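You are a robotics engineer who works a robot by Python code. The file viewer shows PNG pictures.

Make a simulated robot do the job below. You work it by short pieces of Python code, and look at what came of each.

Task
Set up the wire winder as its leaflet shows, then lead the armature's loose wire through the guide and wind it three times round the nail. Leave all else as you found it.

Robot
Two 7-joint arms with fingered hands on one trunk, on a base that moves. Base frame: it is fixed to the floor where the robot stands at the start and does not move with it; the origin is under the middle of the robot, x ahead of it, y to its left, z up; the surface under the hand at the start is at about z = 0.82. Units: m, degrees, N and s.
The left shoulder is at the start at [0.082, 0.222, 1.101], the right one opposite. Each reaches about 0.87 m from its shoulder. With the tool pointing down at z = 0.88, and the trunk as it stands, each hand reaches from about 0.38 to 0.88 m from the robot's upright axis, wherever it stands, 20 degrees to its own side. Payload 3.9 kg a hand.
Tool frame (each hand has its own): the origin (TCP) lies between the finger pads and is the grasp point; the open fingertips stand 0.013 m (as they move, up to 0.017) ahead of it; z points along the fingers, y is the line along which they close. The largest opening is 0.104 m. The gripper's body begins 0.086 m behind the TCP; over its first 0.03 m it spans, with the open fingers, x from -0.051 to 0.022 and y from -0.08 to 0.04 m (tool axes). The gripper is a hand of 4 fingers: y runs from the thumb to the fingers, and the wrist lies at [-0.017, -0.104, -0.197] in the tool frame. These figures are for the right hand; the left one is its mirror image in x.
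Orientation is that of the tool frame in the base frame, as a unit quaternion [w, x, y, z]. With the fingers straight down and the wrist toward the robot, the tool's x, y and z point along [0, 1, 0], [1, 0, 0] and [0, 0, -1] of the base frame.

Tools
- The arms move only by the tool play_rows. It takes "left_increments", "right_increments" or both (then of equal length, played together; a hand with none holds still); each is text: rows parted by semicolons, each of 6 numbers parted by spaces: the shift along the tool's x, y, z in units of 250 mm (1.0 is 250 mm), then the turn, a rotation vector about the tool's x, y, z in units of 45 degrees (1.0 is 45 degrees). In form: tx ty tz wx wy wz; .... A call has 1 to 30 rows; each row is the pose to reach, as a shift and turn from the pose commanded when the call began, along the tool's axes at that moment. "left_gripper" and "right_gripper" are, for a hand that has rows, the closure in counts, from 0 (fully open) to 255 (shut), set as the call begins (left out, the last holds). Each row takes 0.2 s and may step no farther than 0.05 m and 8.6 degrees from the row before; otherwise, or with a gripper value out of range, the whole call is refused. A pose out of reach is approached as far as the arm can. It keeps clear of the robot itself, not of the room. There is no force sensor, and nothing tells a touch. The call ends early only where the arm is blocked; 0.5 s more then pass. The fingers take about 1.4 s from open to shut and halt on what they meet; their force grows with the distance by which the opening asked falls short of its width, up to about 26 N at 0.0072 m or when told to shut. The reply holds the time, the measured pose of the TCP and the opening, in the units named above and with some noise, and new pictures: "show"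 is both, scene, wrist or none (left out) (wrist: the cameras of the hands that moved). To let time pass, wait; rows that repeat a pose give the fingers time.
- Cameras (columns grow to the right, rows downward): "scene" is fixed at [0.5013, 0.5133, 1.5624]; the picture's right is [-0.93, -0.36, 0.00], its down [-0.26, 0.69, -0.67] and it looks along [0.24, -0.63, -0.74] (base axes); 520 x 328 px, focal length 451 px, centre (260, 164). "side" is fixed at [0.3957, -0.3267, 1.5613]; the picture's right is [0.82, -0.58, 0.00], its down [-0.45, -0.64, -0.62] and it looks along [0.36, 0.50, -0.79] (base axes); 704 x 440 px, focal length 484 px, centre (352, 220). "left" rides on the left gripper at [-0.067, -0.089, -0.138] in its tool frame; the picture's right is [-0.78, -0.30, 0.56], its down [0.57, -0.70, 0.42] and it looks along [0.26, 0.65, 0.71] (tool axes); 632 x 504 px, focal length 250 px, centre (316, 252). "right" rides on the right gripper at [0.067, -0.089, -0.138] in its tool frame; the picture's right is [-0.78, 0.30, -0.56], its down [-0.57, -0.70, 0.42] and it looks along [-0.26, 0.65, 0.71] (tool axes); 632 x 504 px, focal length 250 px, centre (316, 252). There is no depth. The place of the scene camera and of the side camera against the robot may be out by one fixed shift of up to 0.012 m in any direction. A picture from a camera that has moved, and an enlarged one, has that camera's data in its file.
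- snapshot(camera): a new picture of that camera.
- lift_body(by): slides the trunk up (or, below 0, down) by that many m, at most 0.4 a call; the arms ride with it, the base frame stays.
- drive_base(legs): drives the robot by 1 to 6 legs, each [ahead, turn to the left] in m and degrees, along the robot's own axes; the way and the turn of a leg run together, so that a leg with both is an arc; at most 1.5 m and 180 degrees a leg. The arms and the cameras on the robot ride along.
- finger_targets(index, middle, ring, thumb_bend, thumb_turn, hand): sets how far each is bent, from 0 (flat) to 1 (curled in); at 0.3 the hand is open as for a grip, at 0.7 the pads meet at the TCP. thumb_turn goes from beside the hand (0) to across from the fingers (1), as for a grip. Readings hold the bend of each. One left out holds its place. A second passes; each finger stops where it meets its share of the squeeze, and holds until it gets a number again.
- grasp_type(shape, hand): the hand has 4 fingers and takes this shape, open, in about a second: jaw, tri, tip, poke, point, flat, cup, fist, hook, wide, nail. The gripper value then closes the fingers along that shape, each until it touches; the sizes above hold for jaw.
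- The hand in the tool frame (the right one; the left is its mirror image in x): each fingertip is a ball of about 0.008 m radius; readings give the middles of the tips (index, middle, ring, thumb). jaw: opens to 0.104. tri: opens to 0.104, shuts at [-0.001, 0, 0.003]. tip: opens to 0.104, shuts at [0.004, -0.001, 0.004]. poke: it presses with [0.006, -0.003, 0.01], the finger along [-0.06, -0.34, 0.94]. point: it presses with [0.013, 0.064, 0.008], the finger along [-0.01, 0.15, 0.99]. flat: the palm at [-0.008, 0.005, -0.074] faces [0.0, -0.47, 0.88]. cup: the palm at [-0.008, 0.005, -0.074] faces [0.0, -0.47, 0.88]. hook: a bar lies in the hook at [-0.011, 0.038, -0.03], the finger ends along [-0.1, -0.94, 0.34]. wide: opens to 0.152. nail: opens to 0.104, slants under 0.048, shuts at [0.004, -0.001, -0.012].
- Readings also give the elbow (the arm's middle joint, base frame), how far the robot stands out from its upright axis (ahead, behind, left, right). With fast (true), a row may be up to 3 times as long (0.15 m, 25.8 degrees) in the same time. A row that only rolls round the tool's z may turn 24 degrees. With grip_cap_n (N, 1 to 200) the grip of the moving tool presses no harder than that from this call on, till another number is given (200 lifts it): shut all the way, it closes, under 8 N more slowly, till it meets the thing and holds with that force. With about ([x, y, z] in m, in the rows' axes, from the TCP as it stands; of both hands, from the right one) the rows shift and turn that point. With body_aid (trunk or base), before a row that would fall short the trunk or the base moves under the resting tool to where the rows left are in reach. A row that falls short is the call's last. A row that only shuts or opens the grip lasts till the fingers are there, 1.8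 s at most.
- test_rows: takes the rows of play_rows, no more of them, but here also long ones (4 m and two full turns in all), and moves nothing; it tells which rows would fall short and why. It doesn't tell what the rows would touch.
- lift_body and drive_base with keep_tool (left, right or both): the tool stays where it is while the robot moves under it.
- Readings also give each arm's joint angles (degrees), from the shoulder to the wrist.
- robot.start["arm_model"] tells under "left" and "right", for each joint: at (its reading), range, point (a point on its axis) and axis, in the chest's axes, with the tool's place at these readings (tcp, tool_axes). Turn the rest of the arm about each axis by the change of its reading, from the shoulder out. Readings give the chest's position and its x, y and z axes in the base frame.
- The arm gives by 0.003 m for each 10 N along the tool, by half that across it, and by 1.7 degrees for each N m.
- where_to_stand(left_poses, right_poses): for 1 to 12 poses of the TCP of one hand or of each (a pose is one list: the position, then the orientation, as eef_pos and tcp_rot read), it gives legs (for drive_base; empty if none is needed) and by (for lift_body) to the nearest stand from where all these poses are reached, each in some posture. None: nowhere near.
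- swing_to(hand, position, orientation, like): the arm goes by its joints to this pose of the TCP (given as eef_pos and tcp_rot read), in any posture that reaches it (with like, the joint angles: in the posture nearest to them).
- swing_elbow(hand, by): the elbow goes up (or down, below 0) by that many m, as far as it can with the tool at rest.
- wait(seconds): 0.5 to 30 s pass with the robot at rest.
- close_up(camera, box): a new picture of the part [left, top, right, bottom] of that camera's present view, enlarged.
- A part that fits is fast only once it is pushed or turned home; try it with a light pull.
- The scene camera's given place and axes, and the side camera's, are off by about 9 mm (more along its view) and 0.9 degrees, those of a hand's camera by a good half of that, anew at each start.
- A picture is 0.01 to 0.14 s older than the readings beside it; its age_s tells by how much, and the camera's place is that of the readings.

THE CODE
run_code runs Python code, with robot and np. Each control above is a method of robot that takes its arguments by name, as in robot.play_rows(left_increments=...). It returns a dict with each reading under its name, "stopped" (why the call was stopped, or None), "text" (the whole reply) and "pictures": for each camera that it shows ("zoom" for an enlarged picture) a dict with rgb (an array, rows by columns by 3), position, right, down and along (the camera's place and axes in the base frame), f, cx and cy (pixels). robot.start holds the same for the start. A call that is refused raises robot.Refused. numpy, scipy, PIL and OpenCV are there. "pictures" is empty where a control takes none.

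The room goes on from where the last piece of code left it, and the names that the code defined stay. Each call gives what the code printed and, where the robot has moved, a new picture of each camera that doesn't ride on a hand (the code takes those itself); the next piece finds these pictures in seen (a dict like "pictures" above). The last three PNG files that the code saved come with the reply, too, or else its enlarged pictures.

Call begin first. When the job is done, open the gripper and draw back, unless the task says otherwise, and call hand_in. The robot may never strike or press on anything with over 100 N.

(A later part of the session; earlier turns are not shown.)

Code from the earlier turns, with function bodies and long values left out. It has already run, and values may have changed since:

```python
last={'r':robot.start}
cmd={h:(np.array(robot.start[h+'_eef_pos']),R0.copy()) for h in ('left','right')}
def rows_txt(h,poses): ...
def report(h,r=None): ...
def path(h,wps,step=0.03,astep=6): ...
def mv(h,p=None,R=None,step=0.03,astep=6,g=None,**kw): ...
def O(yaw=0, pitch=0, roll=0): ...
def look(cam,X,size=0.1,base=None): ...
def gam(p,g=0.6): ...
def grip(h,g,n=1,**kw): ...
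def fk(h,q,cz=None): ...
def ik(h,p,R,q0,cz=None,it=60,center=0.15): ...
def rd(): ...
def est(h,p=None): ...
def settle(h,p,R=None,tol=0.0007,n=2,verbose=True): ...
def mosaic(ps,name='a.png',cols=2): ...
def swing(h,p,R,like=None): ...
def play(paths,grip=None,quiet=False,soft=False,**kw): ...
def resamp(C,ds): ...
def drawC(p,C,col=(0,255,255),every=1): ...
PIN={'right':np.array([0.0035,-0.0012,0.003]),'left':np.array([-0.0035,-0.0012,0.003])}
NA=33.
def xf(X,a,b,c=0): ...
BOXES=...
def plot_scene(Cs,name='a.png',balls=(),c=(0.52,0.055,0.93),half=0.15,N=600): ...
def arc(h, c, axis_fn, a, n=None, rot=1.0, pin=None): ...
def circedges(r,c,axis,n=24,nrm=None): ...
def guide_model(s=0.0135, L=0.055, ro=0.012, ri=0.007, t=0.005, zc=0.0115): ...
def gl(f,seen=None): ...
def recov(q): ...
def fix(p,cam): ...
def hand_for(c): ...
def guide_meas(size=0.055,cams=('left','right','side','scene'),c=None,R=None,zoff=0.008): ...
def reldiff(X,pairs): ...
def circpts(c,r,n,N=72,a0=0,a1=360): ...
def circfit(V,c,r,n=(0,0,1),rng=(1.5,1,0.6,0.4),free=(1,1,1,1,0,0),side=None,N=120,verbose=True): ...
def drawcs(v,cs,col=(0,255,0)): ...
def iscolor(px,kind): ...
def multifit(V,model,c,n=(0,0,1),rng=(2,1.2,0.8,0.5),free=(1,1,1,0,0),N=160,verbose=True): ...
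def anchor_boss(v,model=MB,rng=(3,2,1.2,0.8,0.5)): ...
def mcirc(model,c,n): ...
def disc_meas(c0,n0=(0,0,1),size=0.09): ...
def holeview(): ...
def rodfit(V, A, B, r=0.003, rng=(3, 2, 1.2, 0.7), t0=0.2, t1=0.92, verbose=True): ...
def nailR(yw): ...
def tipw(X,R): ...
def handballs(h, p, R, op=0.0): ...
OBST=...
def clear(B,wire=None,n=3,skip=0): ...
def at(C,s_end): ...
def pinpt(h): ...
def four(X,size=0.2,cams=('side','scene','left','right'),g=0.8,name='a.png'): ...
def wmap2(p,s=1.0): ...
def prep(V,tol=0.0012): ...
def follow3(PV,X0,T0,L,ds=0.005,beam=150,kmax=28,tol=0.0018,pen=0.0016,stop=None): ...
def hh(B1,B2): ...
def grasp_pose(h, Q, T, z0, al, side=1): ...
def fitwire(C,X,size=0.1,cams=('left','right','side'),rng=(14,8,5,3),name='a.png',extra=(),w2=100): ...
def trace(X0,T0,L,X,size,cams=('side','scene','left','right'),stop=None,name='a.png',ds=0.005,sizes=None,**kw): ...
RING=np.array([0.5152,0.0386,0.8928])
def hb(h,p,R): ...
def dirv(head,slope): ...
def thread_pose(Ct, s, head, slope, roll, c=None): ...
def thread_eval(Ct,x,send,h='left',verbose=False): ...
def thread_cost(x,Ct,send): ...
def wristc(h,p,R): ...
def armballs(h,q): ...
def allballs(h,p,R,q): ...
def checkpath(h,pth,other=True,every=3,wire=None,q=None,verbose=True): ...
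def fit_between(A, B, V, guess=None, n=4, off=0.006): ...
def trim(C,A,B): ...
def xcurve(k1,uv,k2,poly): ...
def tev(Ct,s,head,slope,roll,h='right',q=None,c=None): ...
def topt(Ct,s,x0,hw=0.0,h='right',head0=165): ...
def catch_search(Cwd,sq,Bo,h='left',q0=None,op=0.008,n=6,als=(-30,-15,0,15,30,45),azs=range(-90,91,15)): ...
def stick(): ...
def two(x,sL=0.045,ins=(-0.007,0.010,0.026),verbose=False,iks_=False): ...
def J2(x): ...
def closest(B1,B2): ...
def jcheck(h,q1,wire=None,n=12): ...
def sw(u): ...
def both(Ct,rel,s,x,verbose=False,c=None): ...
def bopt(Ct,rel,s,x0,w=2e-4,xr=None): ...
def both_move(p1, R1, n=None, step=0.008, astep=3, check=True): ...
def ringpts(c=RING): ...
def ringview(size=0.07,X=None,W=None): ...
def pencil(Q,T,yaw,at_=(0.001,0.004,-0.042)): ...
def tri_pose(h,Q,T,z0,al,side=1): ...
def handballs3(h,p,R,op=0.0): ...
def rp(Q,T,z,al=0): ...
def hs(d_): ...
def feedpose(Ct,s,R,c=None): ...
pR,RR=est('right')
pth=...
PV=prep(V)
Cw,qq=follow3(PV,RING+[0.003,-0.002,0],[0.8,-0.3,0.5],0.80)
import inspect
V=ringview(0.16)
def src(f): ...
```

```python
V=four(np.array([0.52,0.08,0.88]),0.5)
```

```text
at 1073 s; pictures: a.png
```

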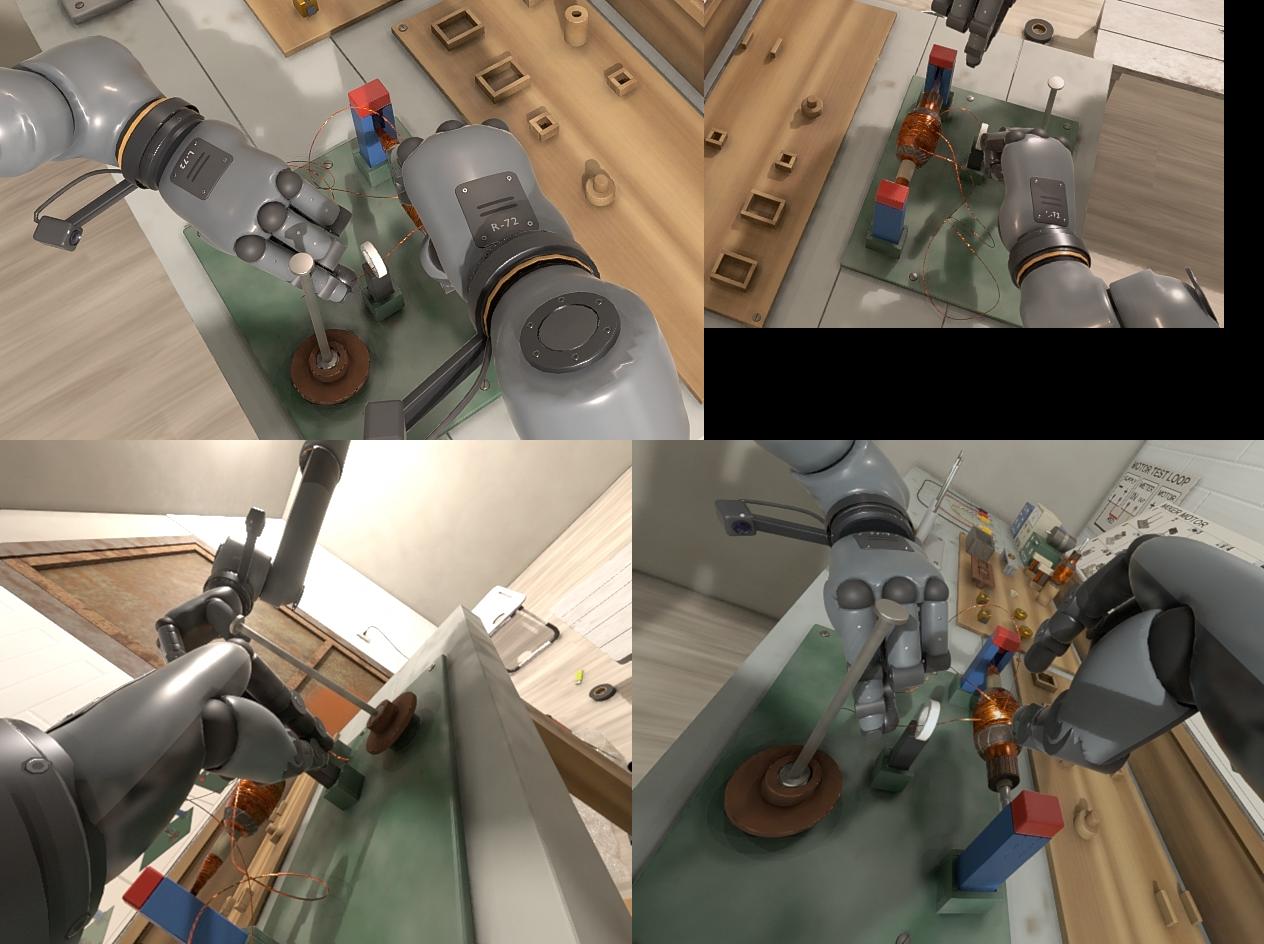

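```python
def ppose(h,Q,R): return (np.array(Q,float)-R@PIN[h],R)
print(pinpt('left'), cmd['left'][0]+cmd['left'][1]@PIN['left'])
for yaw,pit in [(-80,35),(-90,35),(-90,25),(-100,30),(-100,40)]:
    R1=O(yaw,pit,0)
    from scipy.spatial.transform import Rotation as Rot, Slerp
    sl=Slerp([0,1],Rot.from_matrix([cmd['left'][1],R1]))
    wps=[ppose('left',(0.483,0.052,0.884),sl(0.3).as_matrix()),ppose('left',(0.465,0.060,0.890),sl(0.7).as_matrix()),ppose('left',(0.44,0.066,0.890),R1),ppose('left',(0.40,0.074,0.890),R1),ppose('left',(0.35,0.084,0.890),R1)]
    print(yaw,pit,np.round(R1[:,2],2))
    checkpath('left',path('left',wps,0.006,2),every=2)
```

```text
[0.4886 0.0429 0.8703] [0.4886 0.0427 0.8713]
-80 35 [ 0.1  -0.56 -0.82]
left margin -1 other arm 54 [('stem', 8.5), ('nail', 12.2), ('ring', 13.6), ('sockG', 19.8)] q [-12, 75, 0, 144, 123, -38, -55]
-90 35 [ 0.   -0.57 -0.82]
left margin 5 other arm 52 [('stem', 8.1), ('nail', 11.9), ('ring', 13.6), ('sockG', 19.1)] q [-4, 67, -4, 139, 125, -53, -58]
-90 25 [ 0.   -0.42 -0.91]
left margin 1 other arm 50 [('stem', 8.1), ('nail', 11.5), ('ring', 13.5), ('sockG', 19.2)] q [5, 77, -10, 143, 120, -49, -49]
-100 30 [-0.09 -0.49 -0.87]
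left margin 9 other arm 50 [('stem', 7.8), ('nail', 11.4), ('ring', 13.5), ('A_tray2', 17.6)] q [8, 67, -11, 135, 126, -62, -58]
-100 40 [-0.11 -0.63 -0.77]
left margin 11 other arm 52 [('A_tray2', -8.6), ('stem', 7.8), ('nail', 11.8), ('ring', 13.5)] q [1, 57, -6, 131, 129, -68, -64]
at 1073 s; pictures: none, as the robot has not moved
```

```python
r=rd(); print(r['trunk travel left (down, up)'], r['chest position'], r['chest axes'], r['robot x, y, heading'], r['stands out'], r['left_elbow'], r['right_elbow'])
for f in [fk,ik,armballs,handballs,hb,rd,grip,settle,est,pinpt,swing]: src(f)
```

```text
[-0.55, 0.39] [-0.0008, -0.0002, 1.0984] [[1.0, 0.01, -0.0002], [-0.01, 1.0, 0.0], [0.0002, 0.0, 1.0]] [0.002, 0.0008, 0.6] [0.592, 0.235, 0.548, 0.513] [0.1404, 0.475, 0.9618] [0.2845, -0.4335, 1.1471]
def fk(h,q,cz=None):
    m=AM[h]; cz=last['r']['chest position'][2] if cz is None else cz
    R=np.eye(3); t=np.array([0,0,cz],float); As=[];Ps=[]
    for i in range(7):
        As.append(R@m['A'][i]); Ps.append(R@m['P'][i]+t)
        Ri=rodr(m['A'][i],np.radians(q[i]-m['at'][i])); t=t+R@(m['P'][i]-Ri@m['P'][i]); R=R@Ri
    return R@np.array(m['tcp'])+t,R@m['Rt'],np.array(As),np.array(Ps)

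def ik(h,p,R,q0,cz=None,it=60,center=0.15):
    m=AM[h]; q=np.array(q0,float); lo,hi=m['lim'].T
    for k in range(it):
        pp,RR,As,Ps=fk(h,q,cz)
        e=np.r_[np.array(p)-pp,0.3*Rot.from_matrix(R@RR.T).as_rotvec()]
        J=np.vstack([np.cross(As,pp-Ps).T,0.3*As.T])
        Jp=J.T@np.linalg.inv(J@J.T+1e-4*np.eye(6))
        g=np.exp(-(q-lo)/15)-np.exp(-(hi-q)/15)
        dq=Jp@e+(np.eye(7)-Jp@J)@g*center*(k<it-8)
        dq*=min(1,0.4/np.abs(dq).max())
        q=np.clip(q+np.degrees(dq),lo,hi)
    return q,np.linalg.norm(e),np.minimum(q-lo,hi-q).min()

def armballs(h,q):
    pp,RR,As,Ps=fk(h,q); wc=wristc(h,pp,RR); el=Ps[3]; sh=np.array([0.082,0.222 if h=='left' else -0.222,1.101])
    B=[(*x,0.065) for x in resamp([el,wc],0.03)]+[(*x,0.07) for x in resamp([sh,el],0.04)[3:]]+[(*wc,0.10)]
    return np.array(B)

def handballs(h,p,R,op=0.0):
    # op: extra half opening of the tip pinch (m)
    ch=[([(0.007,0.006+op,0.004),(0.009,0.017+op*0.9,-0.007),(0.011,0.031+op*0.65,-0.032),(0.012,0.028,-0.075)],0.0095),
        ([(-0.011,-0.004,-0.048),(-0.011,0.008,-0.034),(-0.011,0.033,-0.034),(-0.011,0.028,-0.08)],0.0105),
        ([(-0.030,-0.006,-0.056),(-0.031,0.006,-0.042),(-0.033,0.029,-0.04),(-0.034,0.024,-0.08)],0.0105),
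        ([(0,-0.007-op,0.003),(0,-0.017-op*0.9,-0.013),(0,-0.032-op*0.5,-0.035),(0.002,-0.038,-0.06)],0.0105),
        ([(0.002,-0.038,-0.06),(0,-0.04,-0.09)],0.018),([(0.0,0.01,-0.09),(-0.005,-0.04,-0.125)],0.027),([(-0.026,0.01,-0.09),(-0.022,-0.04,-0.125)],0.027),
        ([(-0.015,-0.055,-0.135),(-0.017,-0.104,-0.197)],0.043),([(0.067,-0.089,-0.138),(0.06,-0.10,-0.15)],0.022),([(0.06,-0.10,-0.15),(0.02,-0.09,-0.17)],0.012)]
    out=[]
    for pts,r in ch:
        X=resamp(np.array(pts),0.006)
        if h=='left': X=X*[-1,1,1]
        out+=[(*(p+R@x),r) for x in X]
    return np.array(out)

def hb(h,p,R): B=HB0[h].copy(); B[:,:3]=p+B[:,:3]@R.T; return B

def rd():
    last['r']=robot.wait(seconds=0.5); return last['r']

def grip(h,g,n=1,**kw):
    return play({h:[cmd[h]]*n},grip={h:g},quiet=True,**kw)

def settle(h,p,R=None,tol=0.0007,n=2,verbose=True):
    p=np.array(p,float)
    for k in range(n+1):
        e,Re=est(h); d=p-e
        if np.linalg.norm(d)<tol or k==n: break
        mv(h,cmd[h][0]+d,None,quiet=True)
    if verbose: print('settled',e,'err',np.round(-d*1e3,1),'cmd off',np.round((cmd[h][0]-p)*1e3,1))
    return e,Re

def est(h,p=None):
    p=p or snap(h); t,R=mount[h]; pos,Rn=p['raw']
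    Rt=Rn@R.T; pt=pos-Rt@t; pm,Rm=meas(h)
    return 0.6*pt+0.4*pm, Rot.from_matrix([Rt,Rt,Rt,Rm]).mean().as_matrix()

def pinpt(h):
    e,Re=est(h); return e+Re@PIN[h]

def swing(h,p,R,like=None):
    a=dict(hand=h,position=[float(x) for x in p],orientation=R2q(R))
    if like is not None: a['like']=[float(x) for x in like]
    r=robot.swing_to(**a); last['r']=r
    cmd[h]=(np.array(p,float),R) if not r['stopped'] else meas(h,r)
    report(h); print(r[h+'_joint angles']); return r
at 1074 s; pictures: scene, side
```

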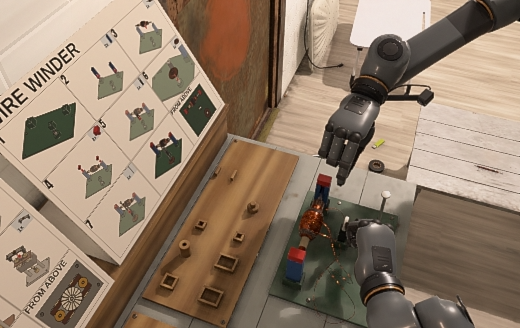

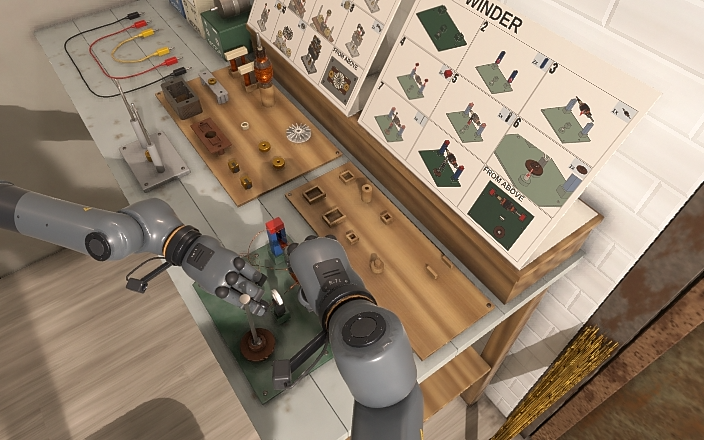

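```python
R1=O(-98,30,0); Rs=cmd['left'][1].copy()
sl=Slerp([0,1],Rot.from_matrix([Rs,R1]))
wps=[ppose('left',(0.483,0.052,0.884),sl(0.3).as_matrix()),ppose('left',(0.467,0.060,0.890),sl(0.7).as_matrix())]
pth=path('left',wps,0.003,1.5); checkpath('left',pth)
play({'left':pth}); print(last['r']['left_joint angles'])
V=ringview(0.16,np.array([0.495,0.05,0.893]))
```

```text
left margin 11 other arm 50 [('stem', 7.5), ('nail', 11.1), ('ring', 13.6), ('sockG', 18.1)] q [23, 61, -23, 122, 118, -52, -59]
left pos [0.4714 0.0606 0.8931] err mm [ 1.3 -0.1 -0.4] aerr 0.29 w 0.0 t 1077.4 stop None
[24.2, 60.4, -24.1, 121.3, 118.5, -52.1, -59.0]
at 1078 s; pictures: scene, side, a.png
```

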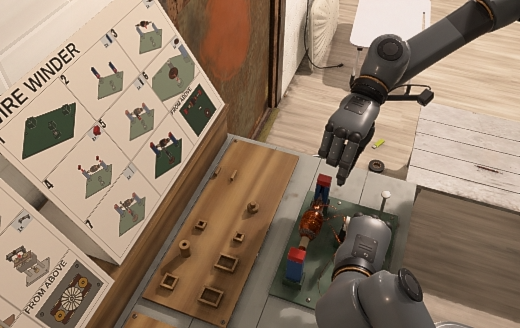

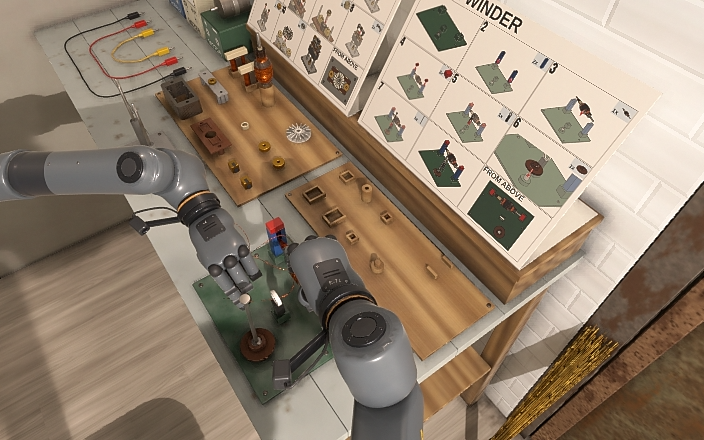

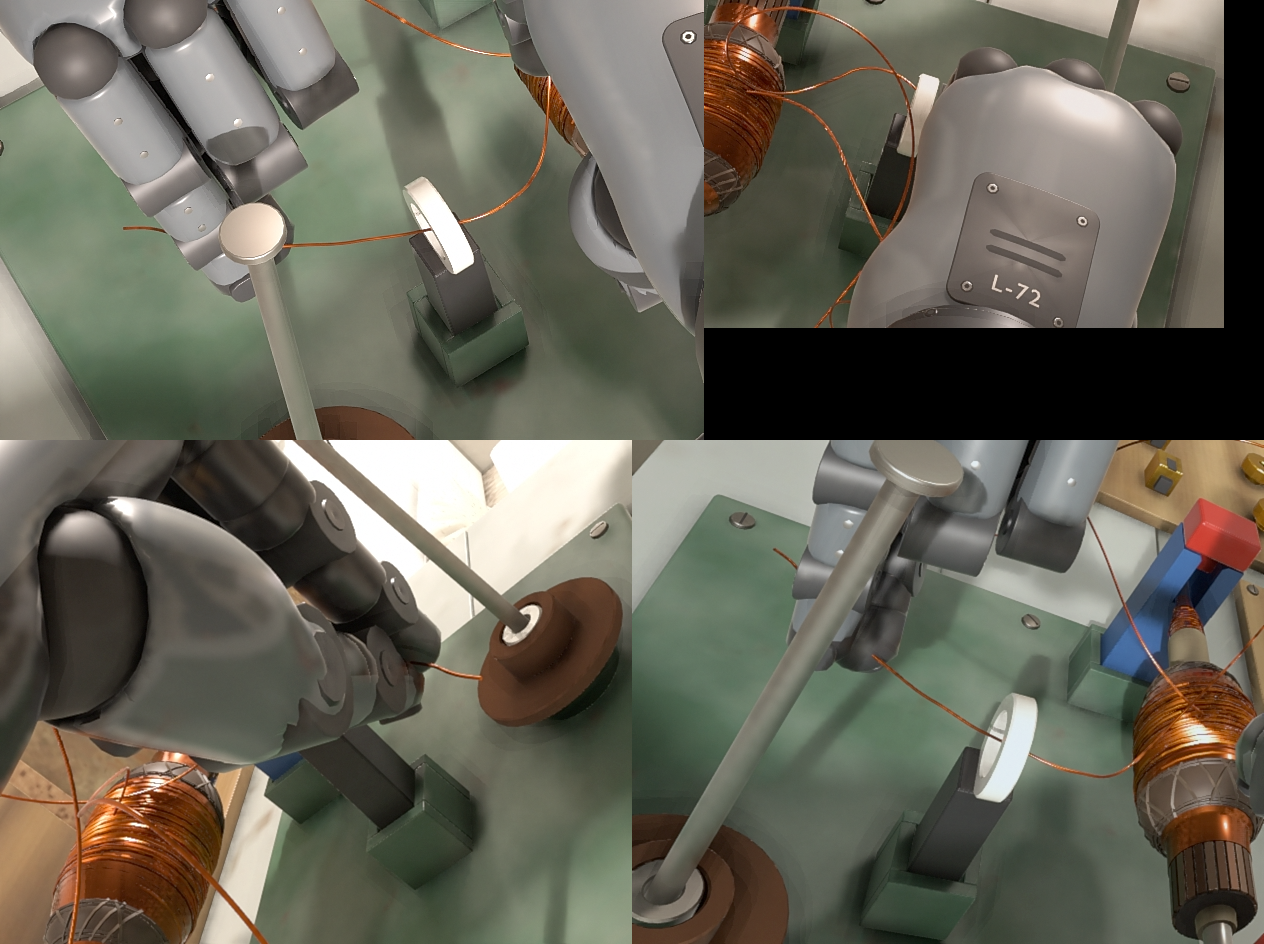

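```python
wps=[ppose('left',(0.442,0.066,0.890),R1)]
pth=path('left',wps,0.003,1.5); checkpath('left',pth)
play({'left':pth}); print(last['r']['left_joint angles'])
V=four(np.array([0.515,0.075,0.90]),0.26)
```

```text
left margin 23 other arm 53 [('A_tray2', 19.2), ('nail', 25.8), ('head', 31.3), ('ring', 32.0)] q [27, 59, -24, 118, 123, -64, -58]
left pos [0.4467 0.0663 0.8946] err mm [1.2 0.3 1.4] aerr 0.06 w 0.0 t 1081.0 stop None
[29.0, 60.3, -26.2, 117.8, 124.2, -62.8, -58.3]
at 1082 s; pictures: scene, side, a.png
```

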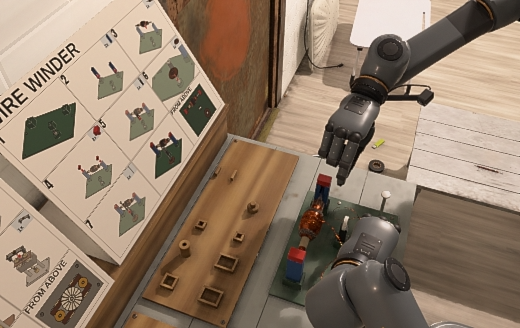

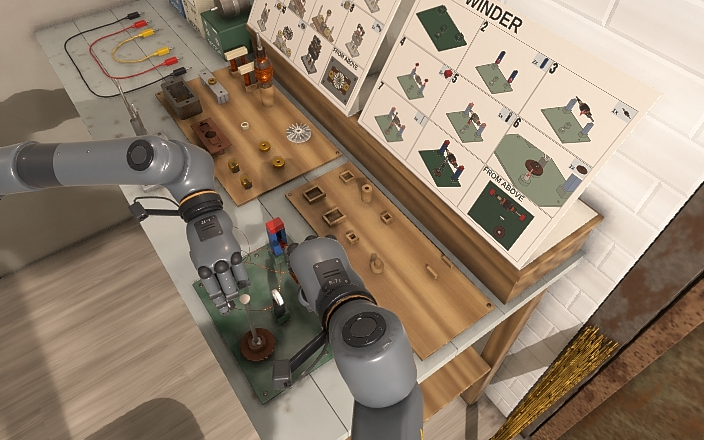

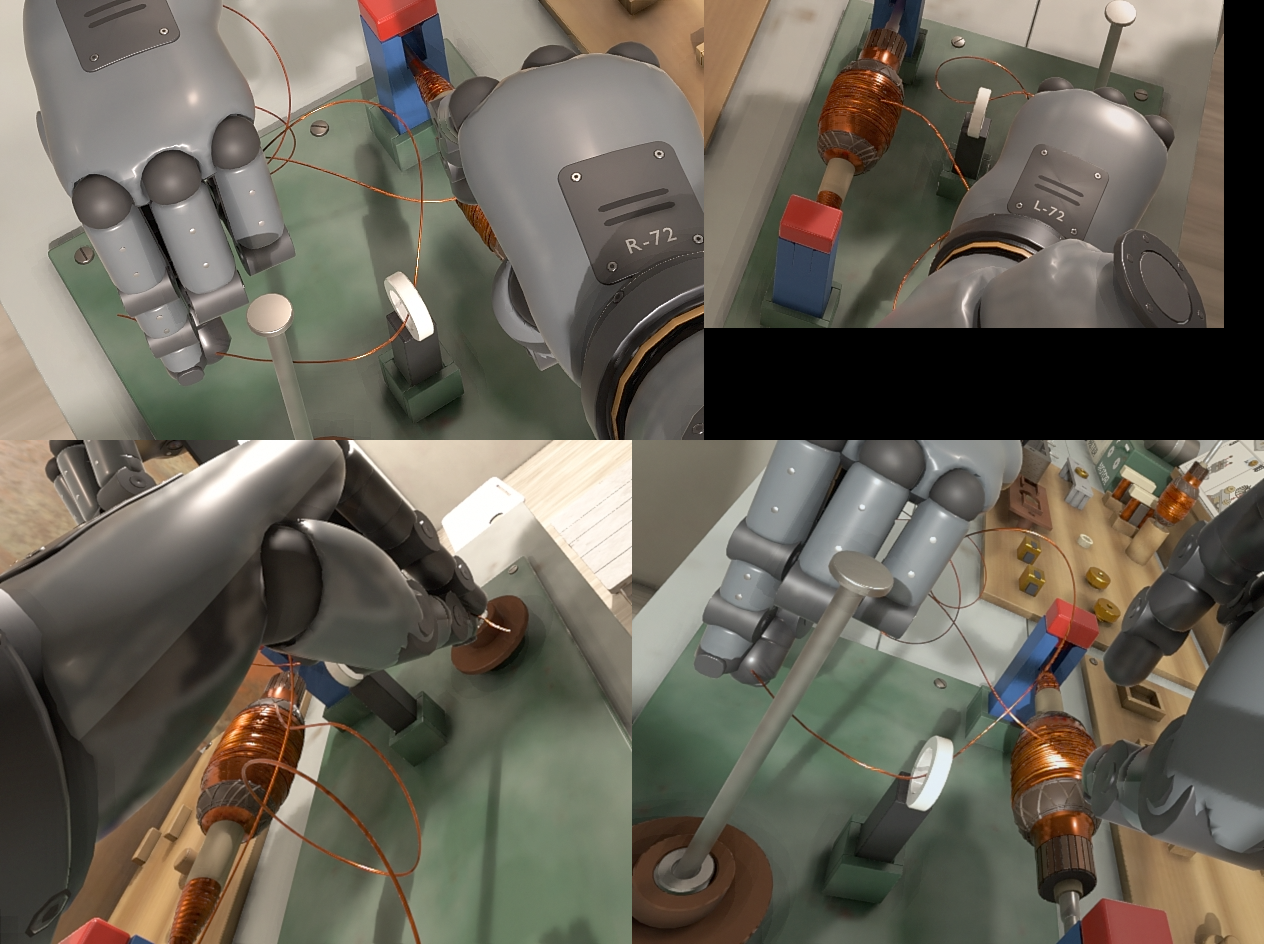

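```python
def pv(h='left',size=0.07):
    return gam(look(h,cmd[h][0]+cmd[h][1]@PIN[h],size),0.8)
a0=pv()
wps=[ppose('left',(0.402,0.072,0.890),R1)]
pth=path('left',wps,0.004,1.5); checkpath('left',pth)
play({'left':pth}); print(last['r']['left_joint angles'])
X=np.array([0.49,0.08,0.90])
V=[gam(look('side',X,0.28),0.8),gam(look('right',X,0.28),0.8),a0,pv()]; mosaic(V,'a.png',2)
```

```text
left margin 17 other arm 67 [('A_tray2', 21.5), ('nail', 29.0), ('head', 33.4), ('ring', 41.5)] q [20, 64, -20, 127, 124, -61, -57]
left pos [0.4076 0.0725 0.8944] err mm [2.1 0.5 1.2] aerr 0.06 w 0.0 t 1085.7 stop None
[21.9, 65.1, -22.1, 126.2, 125.4, -59.9, -57.9]
at 1086 s; pictures: scene, side, a.png
```

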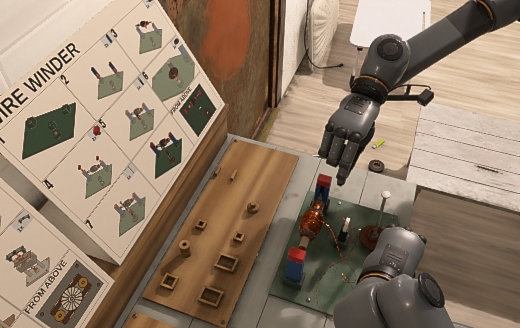

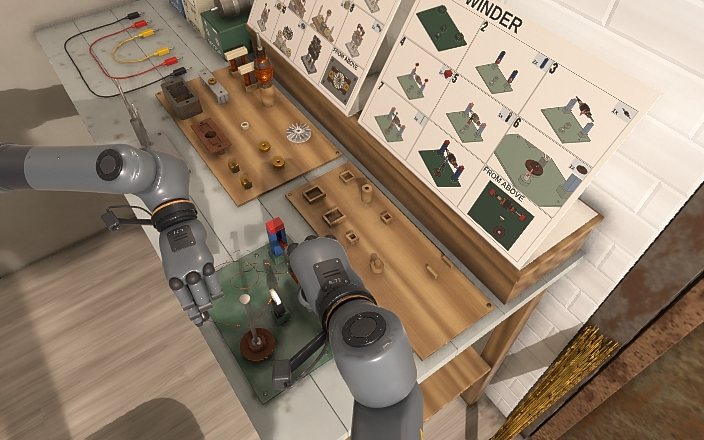

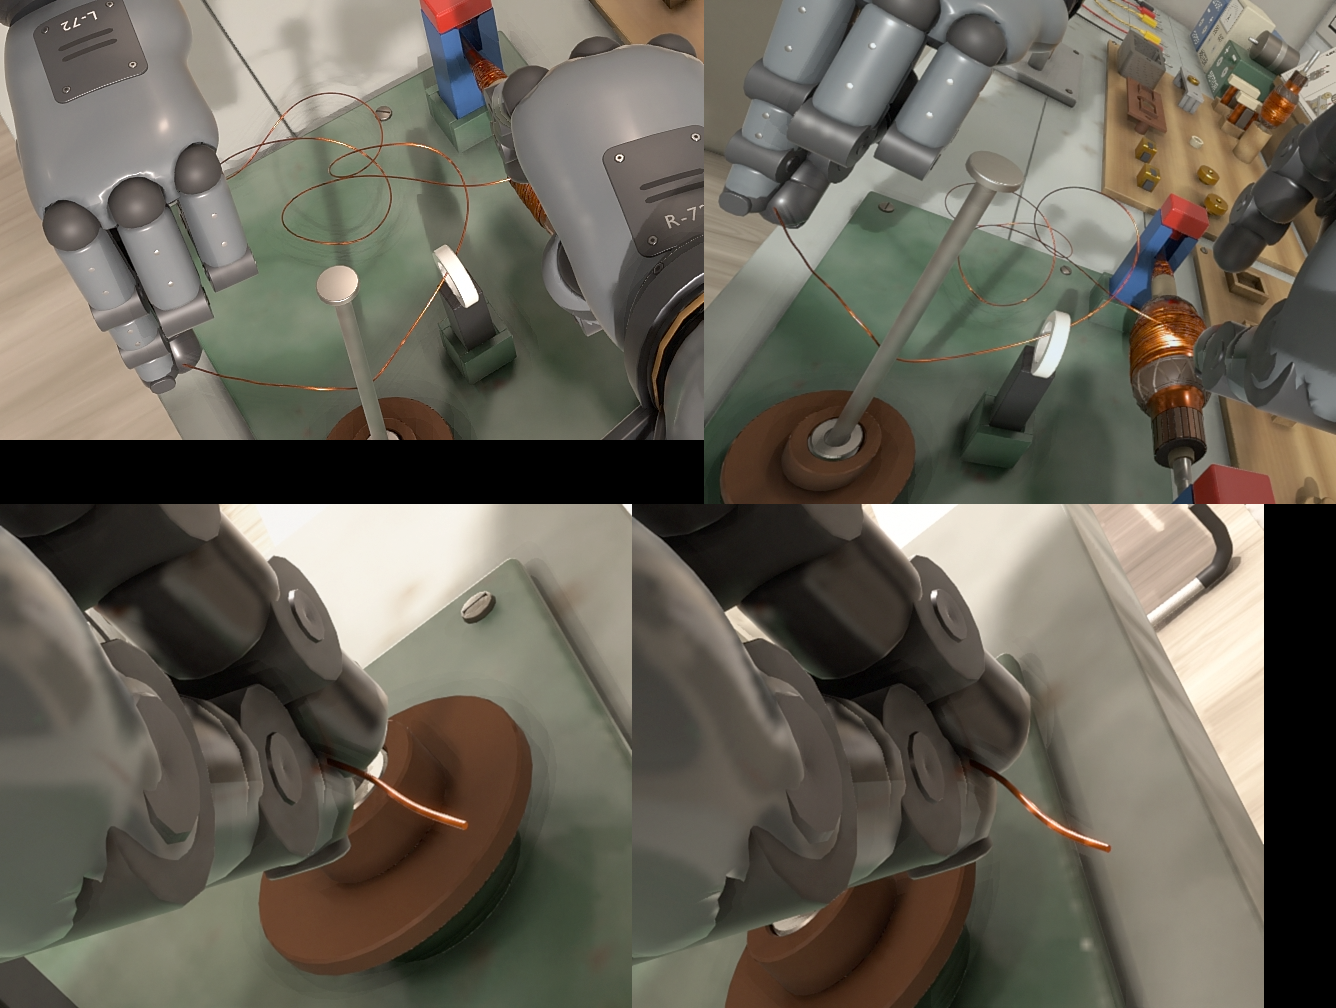

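```python
Q=pinpt('left')
C,q=trace(Q,[0.7,-0.6,-0.2],0.84,np.array([0.49,0.11,0.89]),0.32,stop=np.array([0.556,0.056,0.89]))
print(len(C)); print(np.c_[C[1::5],q[::5]].round(3))
plot_scene([C],'b.png',c=(0.5,0.1,0.9),half=0.17,N=450)
```

```text
169
[[0.407 0.069 0.89  1.886]
 [0.42  0.049 0.894 2.052]
 [0.432 0.03  0.904 1.78 ]
 [0.451 0.021 0.895 2.465]
 [0.471 0.025 0.882 2.131]
 [0.493 0.037 0.885 3.164]
 [0.511 0.041 0.9   1.437]
 [0.524 0.045 0.92  2.569]
 [0.525 0.06  0.94  2.69 ]
 [0.508 0.075 0.946 2.763]
 [0.494 0.088 0.932 2.437]
 [0.491 0.096 0.909 3.054]
 [0.501 0.106 0.889 2.941]
 [0.514 0.11  0.869 2.213]
 [0.508 0.107 0.845 2.932]
 [0.487 0.114 0.837 3.118]
 [0.472 0.119 0.853 2.897]
 [0.476 0.117 0.877 2.717]
 [0.496 0.108 0.889 2.926]
 [0.514 0.092 0.895 2.779]
 [0.528 0.073 0.901 3.071]
 [0.547 0.057 0.905 2.976]
 [0.556 0.047 0.887 2.596]
 [0.561 0.063 0.872 2.519]
 [0.566 0.082 0.886 2.167]
 [0.563 0.097 0.906 2.688]
 [0.566 0.12  0.913 2.07 ]
 [0.565 0.144 0.908 2.051]
 [0.571 0.164 0.895 1.905]
 [0.588 0.178 0.885 1.876]
 [0.602 0.19  0.868 1.841]
 [0.604 0.205 0.848 2.673]
 [0.607 0.219 0.828 2.408]
 [0.607 0.24  0.816 1.053]]
at 1086 s; pictures: a.png, b.png
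```

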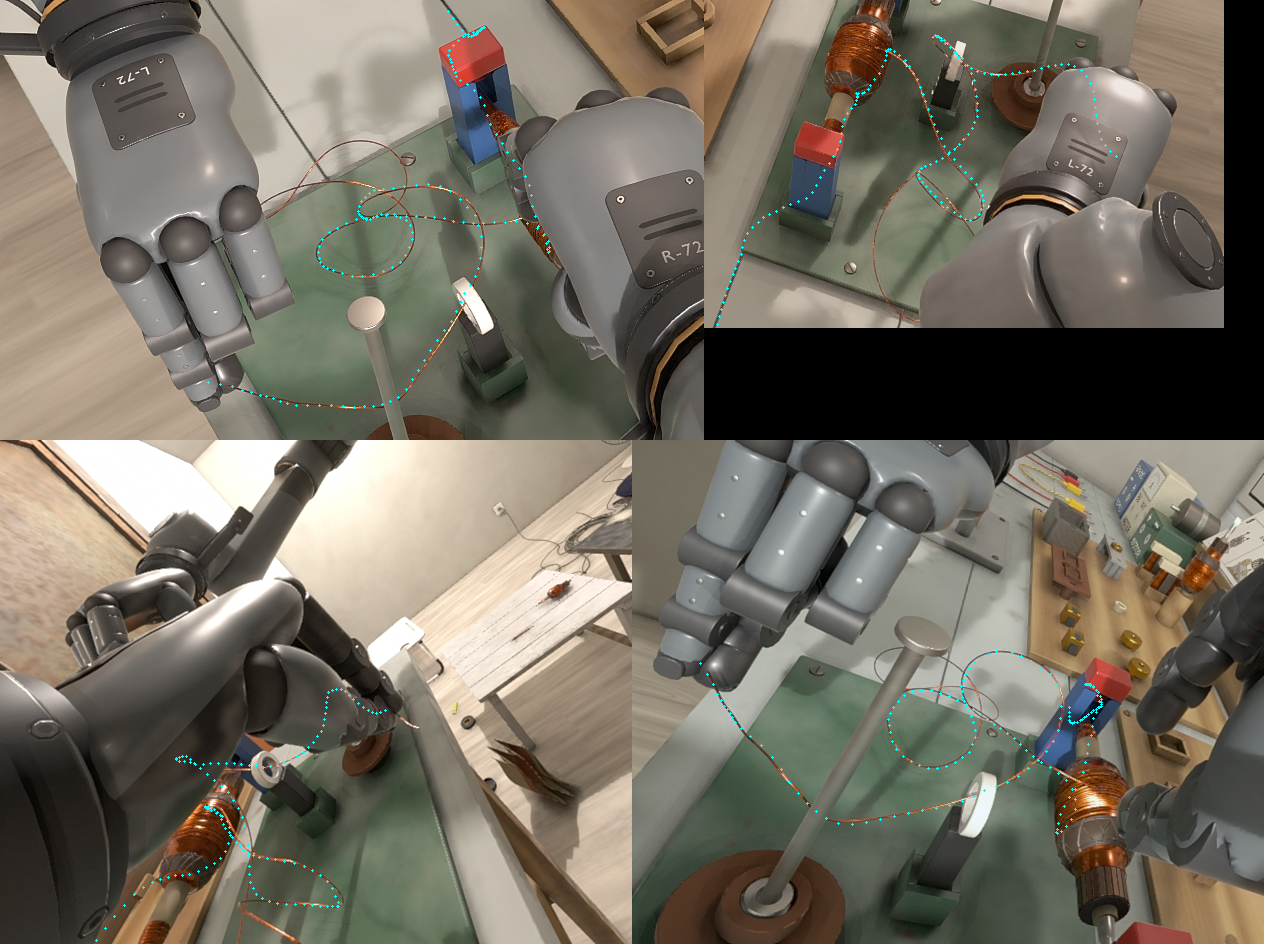

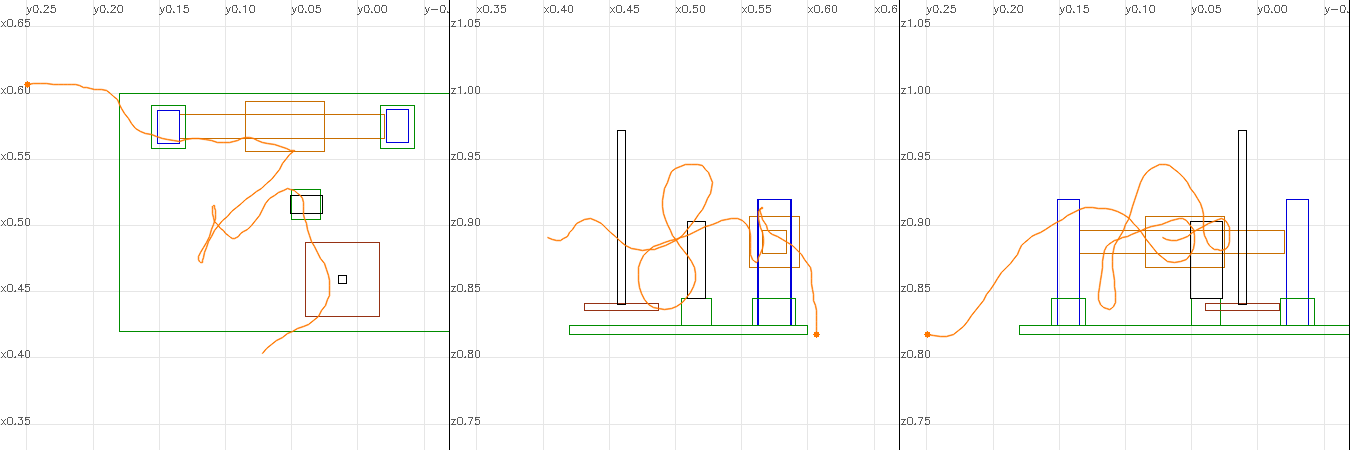

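```python
def pview(X=(0.49,0.08,0.90),size=0.28,h='left'):
    X=np.array(X); V=[gam(look('side',X,size),0.8),gam(look('scene',X,size),0.8),pv(h),gam(look('right' if h=='left' else 'left',X,size),0.8)]; mosaic(V,'a.png',2); return V
wps=[ppose('left',(0.352,0.078,0.890),O(-98,30,0))]
pth=path('left',wps,0.004,1.5); checkpath('left',pth)
play({'left':pth}); print(last['r']['left_joint angles'])
V=pview((0.47,0.09,0.89),0.32)
```

```text
left margin 8 other arm 102 [('nail', 41.7), ('head', 41.8), ('A_tray2', 51.4), ('plate', 53.1)] q [9, 70, -13, 136, 126, -58, -58]
left pos [0.3551 0.079  0.8925] err mm [-0.4  1.  -0.7] aerr 0.13 w 0.0 t 1088.7 stop None
[11.8, 71.9, -15.9, 135.8, 128.4, -55.7, -59.5]
at 1089 s; pictures: scene, side, a.png
```

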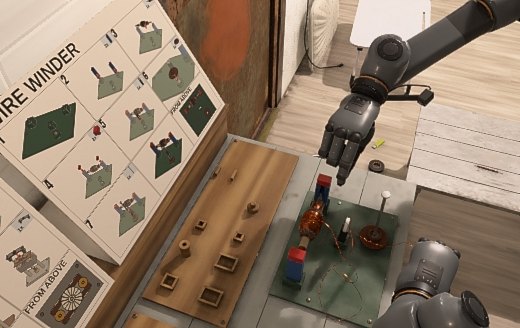

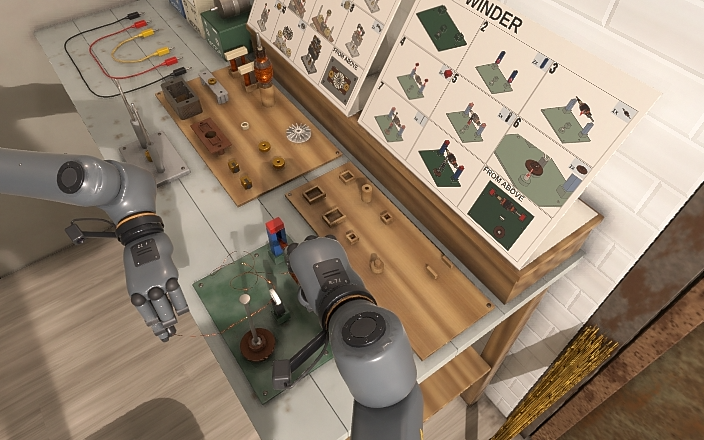

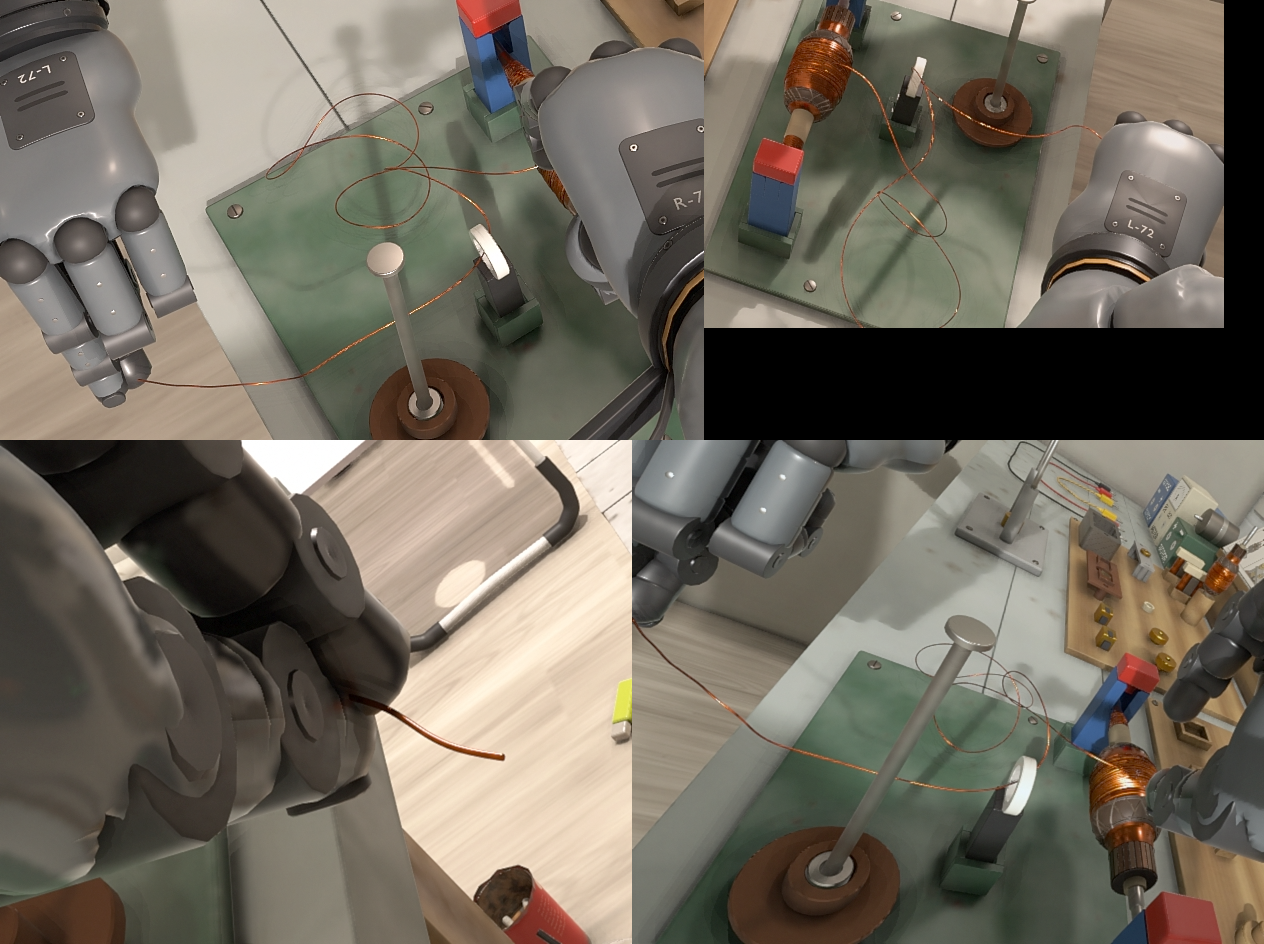

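```python
NAIL=np.array([0.459,0.0115,0.9])
def pol(hd,r,z): return np.array([NAIL[0]+r*np.cos(np.radians(hd)),NAIL[1]+r*np.sin(np.radians(hd)),z])
q0=np.array(last['r']['left_joint angles'])
for dz in (0.0,0.12,0.22,0.32):
  for pit in (-25,0):
    q=q0.copy(); out=[]
    wps=[((0.352,0.078,0.89),-98,30),((0.31,0.04,0.89),-85,15),((0.28,-0.03,0.89),-75,5),((0.26,-0.10,0.89),-60,pit)]
    wps+=[(pol(hd,0.27-(hd-230)*0.00018,min(0.96,0.89+max(0,hd-250)*0.001)),hd-270,pit) for hd in range(230,520,20)]
    for Q,yaw,p_ in wps:
        p,R=ppose('left',Q,O(yaw,p_,0)); q,e,m=ik('left',p,R,q,cz=1.098+dz,it=40); out.append('%d:%d'%(yaw+270,m if e<0.003 else -99))
    print(dz,pit,' '.join(out))
```

```text
0.0 -25 172:7 185:-99 195:-99 210:8 230:28 250:33 270:28 290:23 310:13 330:-99 350:17 370:19 390:10 410:-99 430:-99 450:-99 470:-99 490:-99 510:-99
0.0 0 172:7 185:-99 195:-99 210:-99 230:13 250:22 270:28 290:24 310:16 330:-99 350:-99 370:-99 390:-99 410:-99 430:-99 450:-99 470:-99 490:-99 510:-99
0.12 -25 172:17 185:-99 195:-99 210:16 230:28 250:25 270:21 290:17 310:-99 330:-99 350:18 370:-99 390:-99 410:-99 430:-99 450:-99 470:-99 490:-99 510:-99
0.12 0 172:17 185:-99 195:-99 210:7 230:23 250:16 270:15 290:15 310:8 330:-99 350:-99 370:-99 390:6 410:0 430:-99 450:-99 470:-99 490:-99 510:-99
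0.22 -25 172:32 185:11 195:11 210:21 230:22 250:16 270:12 290:-99 310:-99 330:-99 350:-99 370:29 390:4 410:-99 430:-99 450:-99 470:-99 490:-99 510:-99
0.22 0 172:32 185:11 195:11 210:20 230:25 250:15 270:11 290:6 310:-99 330:-99 350:-99 370:-99 390:-99 410:-99 430:-99 450:-99 470:-99 490:-99 510:-99
0.32 -25 172:51 185:28 195:29 210:29 230:17 250:8 270:-99 290:-99 310:-99 330:-99 350:-99 370:-99 390:10 410:-99 430:5 450:0 470:-99 490:-99 510:-99
0.32 0 172:51 185:28 195:29 210:37 230:23 250:12 270:3 290:-99 310:-99 330:-99 350:-99 370:-99 390:-99 410:-99 430:-99 450:-99 470:-99 490:-99 510:-99
at 1089 s; pictures: none, as the robot has not moved
```

```python
def windhead(Q):
    a=np.degrees(np.arctan2(Q[1]-RING[1],Q[0]-RING[0]))%360; b=np.degrees(np.arctan2(Q[1]-NAIL[1],Q[0]-NAIL[0]))%360
    return a if a<203 else b
for dz in (0.0,0.08,0.15):
  for pit in (-20,0,15):
    q=q0.copy(); out=[]
    for t in np.linspace(0,1,9):
        Q=np.array([0.352-0.042*min(1,t*1.5),0.078-0.278*t,0.89]); hd=windhead(Q); p_=30+(pit-30)*min(1,t*1.5)
        p,R=ppose('left',Q,O(hd-265,p_,0)); q,e,m=ik('left',p,R,q,cz=1.098+dz,it=40); out.append('%d:%d'%(hd,m if e<0.003 else -99))
    print(dz,pit,' '.join(out),q.round())
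```

```text
0.0 -20 166:8 178:-99 189:-99 199:-99 207:-99 216:7 223:14 229:20 234:27 [105.  18. -84. 116.  81. -73.  92.]
0.0 0 166:8 178:-99 189:-99 199:-99 207:-99 216:2 223:7 229:11 234:17 [ 83.  15. -82. 127.  43. -92.  98.]
0.0 15 166:8 178:-99 189:-99 199:-99 207:-99 216:-99 223:7 229:15 234:13 [ 13.  -9. -77. 120. -29. -96.  42.]
0.08 -20 166:13 178:0 189:-99 199:-99 207:4 216:12 223:18 229:24 234:30 [ 89.  13. -89. 113.  64. -76.  92.]
0.08 0 166:13 178:1 189:-99 199:-99 207:0 216:7 223:14 229:17 234:15 [  30.   -1.  -77.  115.   -3. -100.   59.]
0.08 15 166:13 178:2 189:-99 199:-99 207:-99 216:4 223:12 229:20 234:21 [  7.  -1. -79. 115. -33. -83.  47.]
0.15 -20 166:21 178:8 189:4 199:6 207:12 216:20 223:23 229:28 234:31 [ 70.   8. -89. 107.  48. -82.  86.]
0.15 0 166:21 178:9 189:4 199:4 207:8 216:15 223:22 229:28 234:23 [ 19.   0. -78. 107. -13. -88.  55.]
0.15 15 166:21 178:10 189:5 199:5 207:8 216:13 223:20 229:28 234:25 [  2.   3. -79. 107. -37. -71.  52.]
at 1089 s; pictures: none, as the robot has not moved
```

```python
for h in ('left','right'):
    q=np.array(last['r'][h+'_joint angles'])
    for dz in (0.06,0.12,0.17):
        q,e,m=ik(h,*cmd[h],q,cz=1.098+dz); print(h,dz,q.round(),round(m),round(e,4))
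r=robot.lift_body(by=0.17,keep_tool='both'); last['r']=r; print(r['text'])
for h in ('left','right'): report(h)
```

```text
left 0.06 [  7.  66. -21. 132. 121. -57. -65.] 12 0.0
left 0.12 [  5.  61. -26. 126. 116. -57. -71.] 18 0.0
left 0.17 [  5.  57. -31. 120. 113. -57. -77.] 24 0.0
right 0.06 [ 70.  67. -85. 101. -18.  27.  97.] 43 0.0
right 0.12 [ 61.  62. -82.  96. -20.  27.  92.] 48 0.0
right 0.17 [ 54.  57. -80.  92. -21.  27.  87.] 52 0.0
t: 1091.8
left_eef_pos: [0.3561, 0.0773, 0.8926]
left_tcp_rot: [0.259, 0.964, -0.067, -0.018]
left_grip_width: 0.0
left_shape: tip
left_bend: [0.7, 0.99, 1.0, 0.7, 1.0]
left_fingertips: [[-0.007, 0.001, 0.0041], [0.0111, -0.0036, -0.0552], [0.0309, -0.0049, -0.0631], [0.0017, -0.0041, 0.0031]]
left_joint angles: [8.2, 58.9, -34.5, 119.4, 115.9, -55.0, -78.4]
left_elbow: [0.1268, 0.4623, 1.1107]
right_eef_pos: [0.5436, -0.0021, 0.9726]
right_tcp_rot: [-0.005, 0.128, 0.961, 0.244]
right_grip_width: 0.0201
right_shape: tip
right_bend: [0.63, 0.93, 0.95, 0.62, 1.0]
right_fingertips: [[0.008, 0.0163, 0.0046], [-0.0106, -0.0037, -0.0463], [-0.0302, -0.0069, -0.0544], [0.0006, -0.0184, 0.003]]
right_joint angles: [57.3, 59.3, -84.3, 93.8, -13.4, 24.7, 81.2]
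right_elbow: [0.2932, -0.4187, 1.2118]
trunk travel left (down, up): [-0.72, 0.22]
robot x, y, heading: [0.002, 0.0008, 0.6]
stands out: [0.592, 0.235, 0.54, 0.496]
chest position: [-0.0001, -0.0002, 1.2668]
chest axes: [[1.0, 0.01, -0.0001], [-0.01, 1.0, 0.0], [0.0001, 0.0, 1.0]]
left pos [0.3561 0.0773 0.8926] err mm [ 0.6 -0.7 -0.6] aerr 0.09 w 0.0 t 1091.8 stop None
right pos [ 0.5436 -0.0021  0.9726] err mm [ 1.5  0.2 -1.4] aerr 0.06 w 0.0201 t 1091.8 stop None
at 1092 s; pictures: scene, side
```

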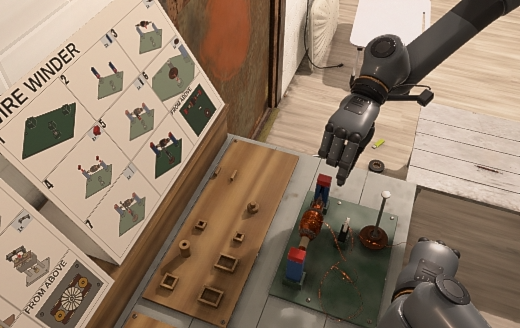

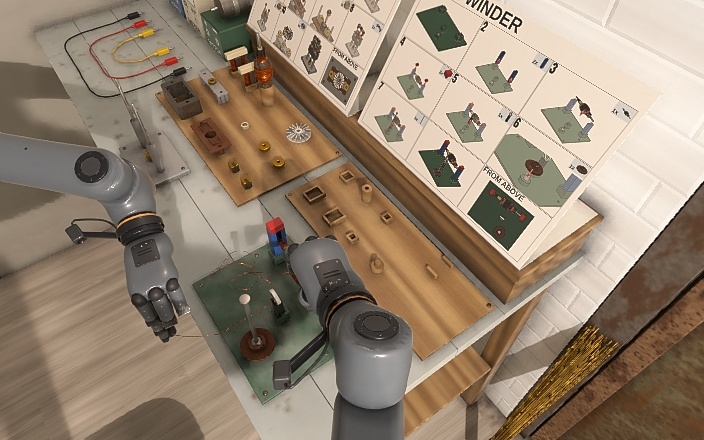

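```python
def armballs(h,q):
    pp,RR,As,Ps=fk(h,q); wc=wristc(h,pp,RR); el=Ps[3]; sh=np.array([0.082,0.222 if h=='left' else -0.222,last['r']['chest position'][2]+0.003])
    B=[(*x,0.065) for x in resamp([el,wc],0.03)]+[(*x,0.07) for x in resamp([sh,el],0.04)[3:]]+[(*wc,0.10)]
    return np.array(B)
def pullpose(t,pit=-15):
    Q=np.array([0.352-0.047*min(1,t*1.8),0.078-0.278*t,0.889]); hd=windhead(Q); p_=30+(pit-30)*min(1,t*1.2)
    return ppose('left',Q,O(hd-265,p_,0))
checkpath('left',path('left',[pullpose(t) for t in np.linspace(0.05,1,20)],0.01,3))
pth=path('left',[pullpose(t) for t in np.linspace(0.05,0.35,7)],0.006,2); print(len(pth))
print(robot.test_rows(left_increments=rows_txt('left',pth[:30]))['text'][:300])
play({'left':pth}); print(last['r']['left_joint angles'])
V=pview((0.46,0.05,0.89),0.36)
```

```text
left margin 6 other arm 35 [('trunk', 30.6), ('head', 65.3), ('nail', 68.4), ('table', 72.3)] q [21, -6, -73, 100, 2, -96, 50]
21
every row is in reach
left fingertips at the last pose, as now bent (base frame): [[0.32, -0.023, 0.888], [0.331, -0.002, 0.945], [0.347, 0.009, 0.953], [0.326, -0.015, 0.888]]
left pos [ 0.3261 -0.0184  0.8935] err mm [0.2 0.2 1.3] aerr 0.35 w 0.0 t 1096.4 stop None
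[-0.5, 41.7, -54.1, 137.0, 26.0, -51.9, -3.8]
at 1097 s; pictures: scene, side, a.png
```

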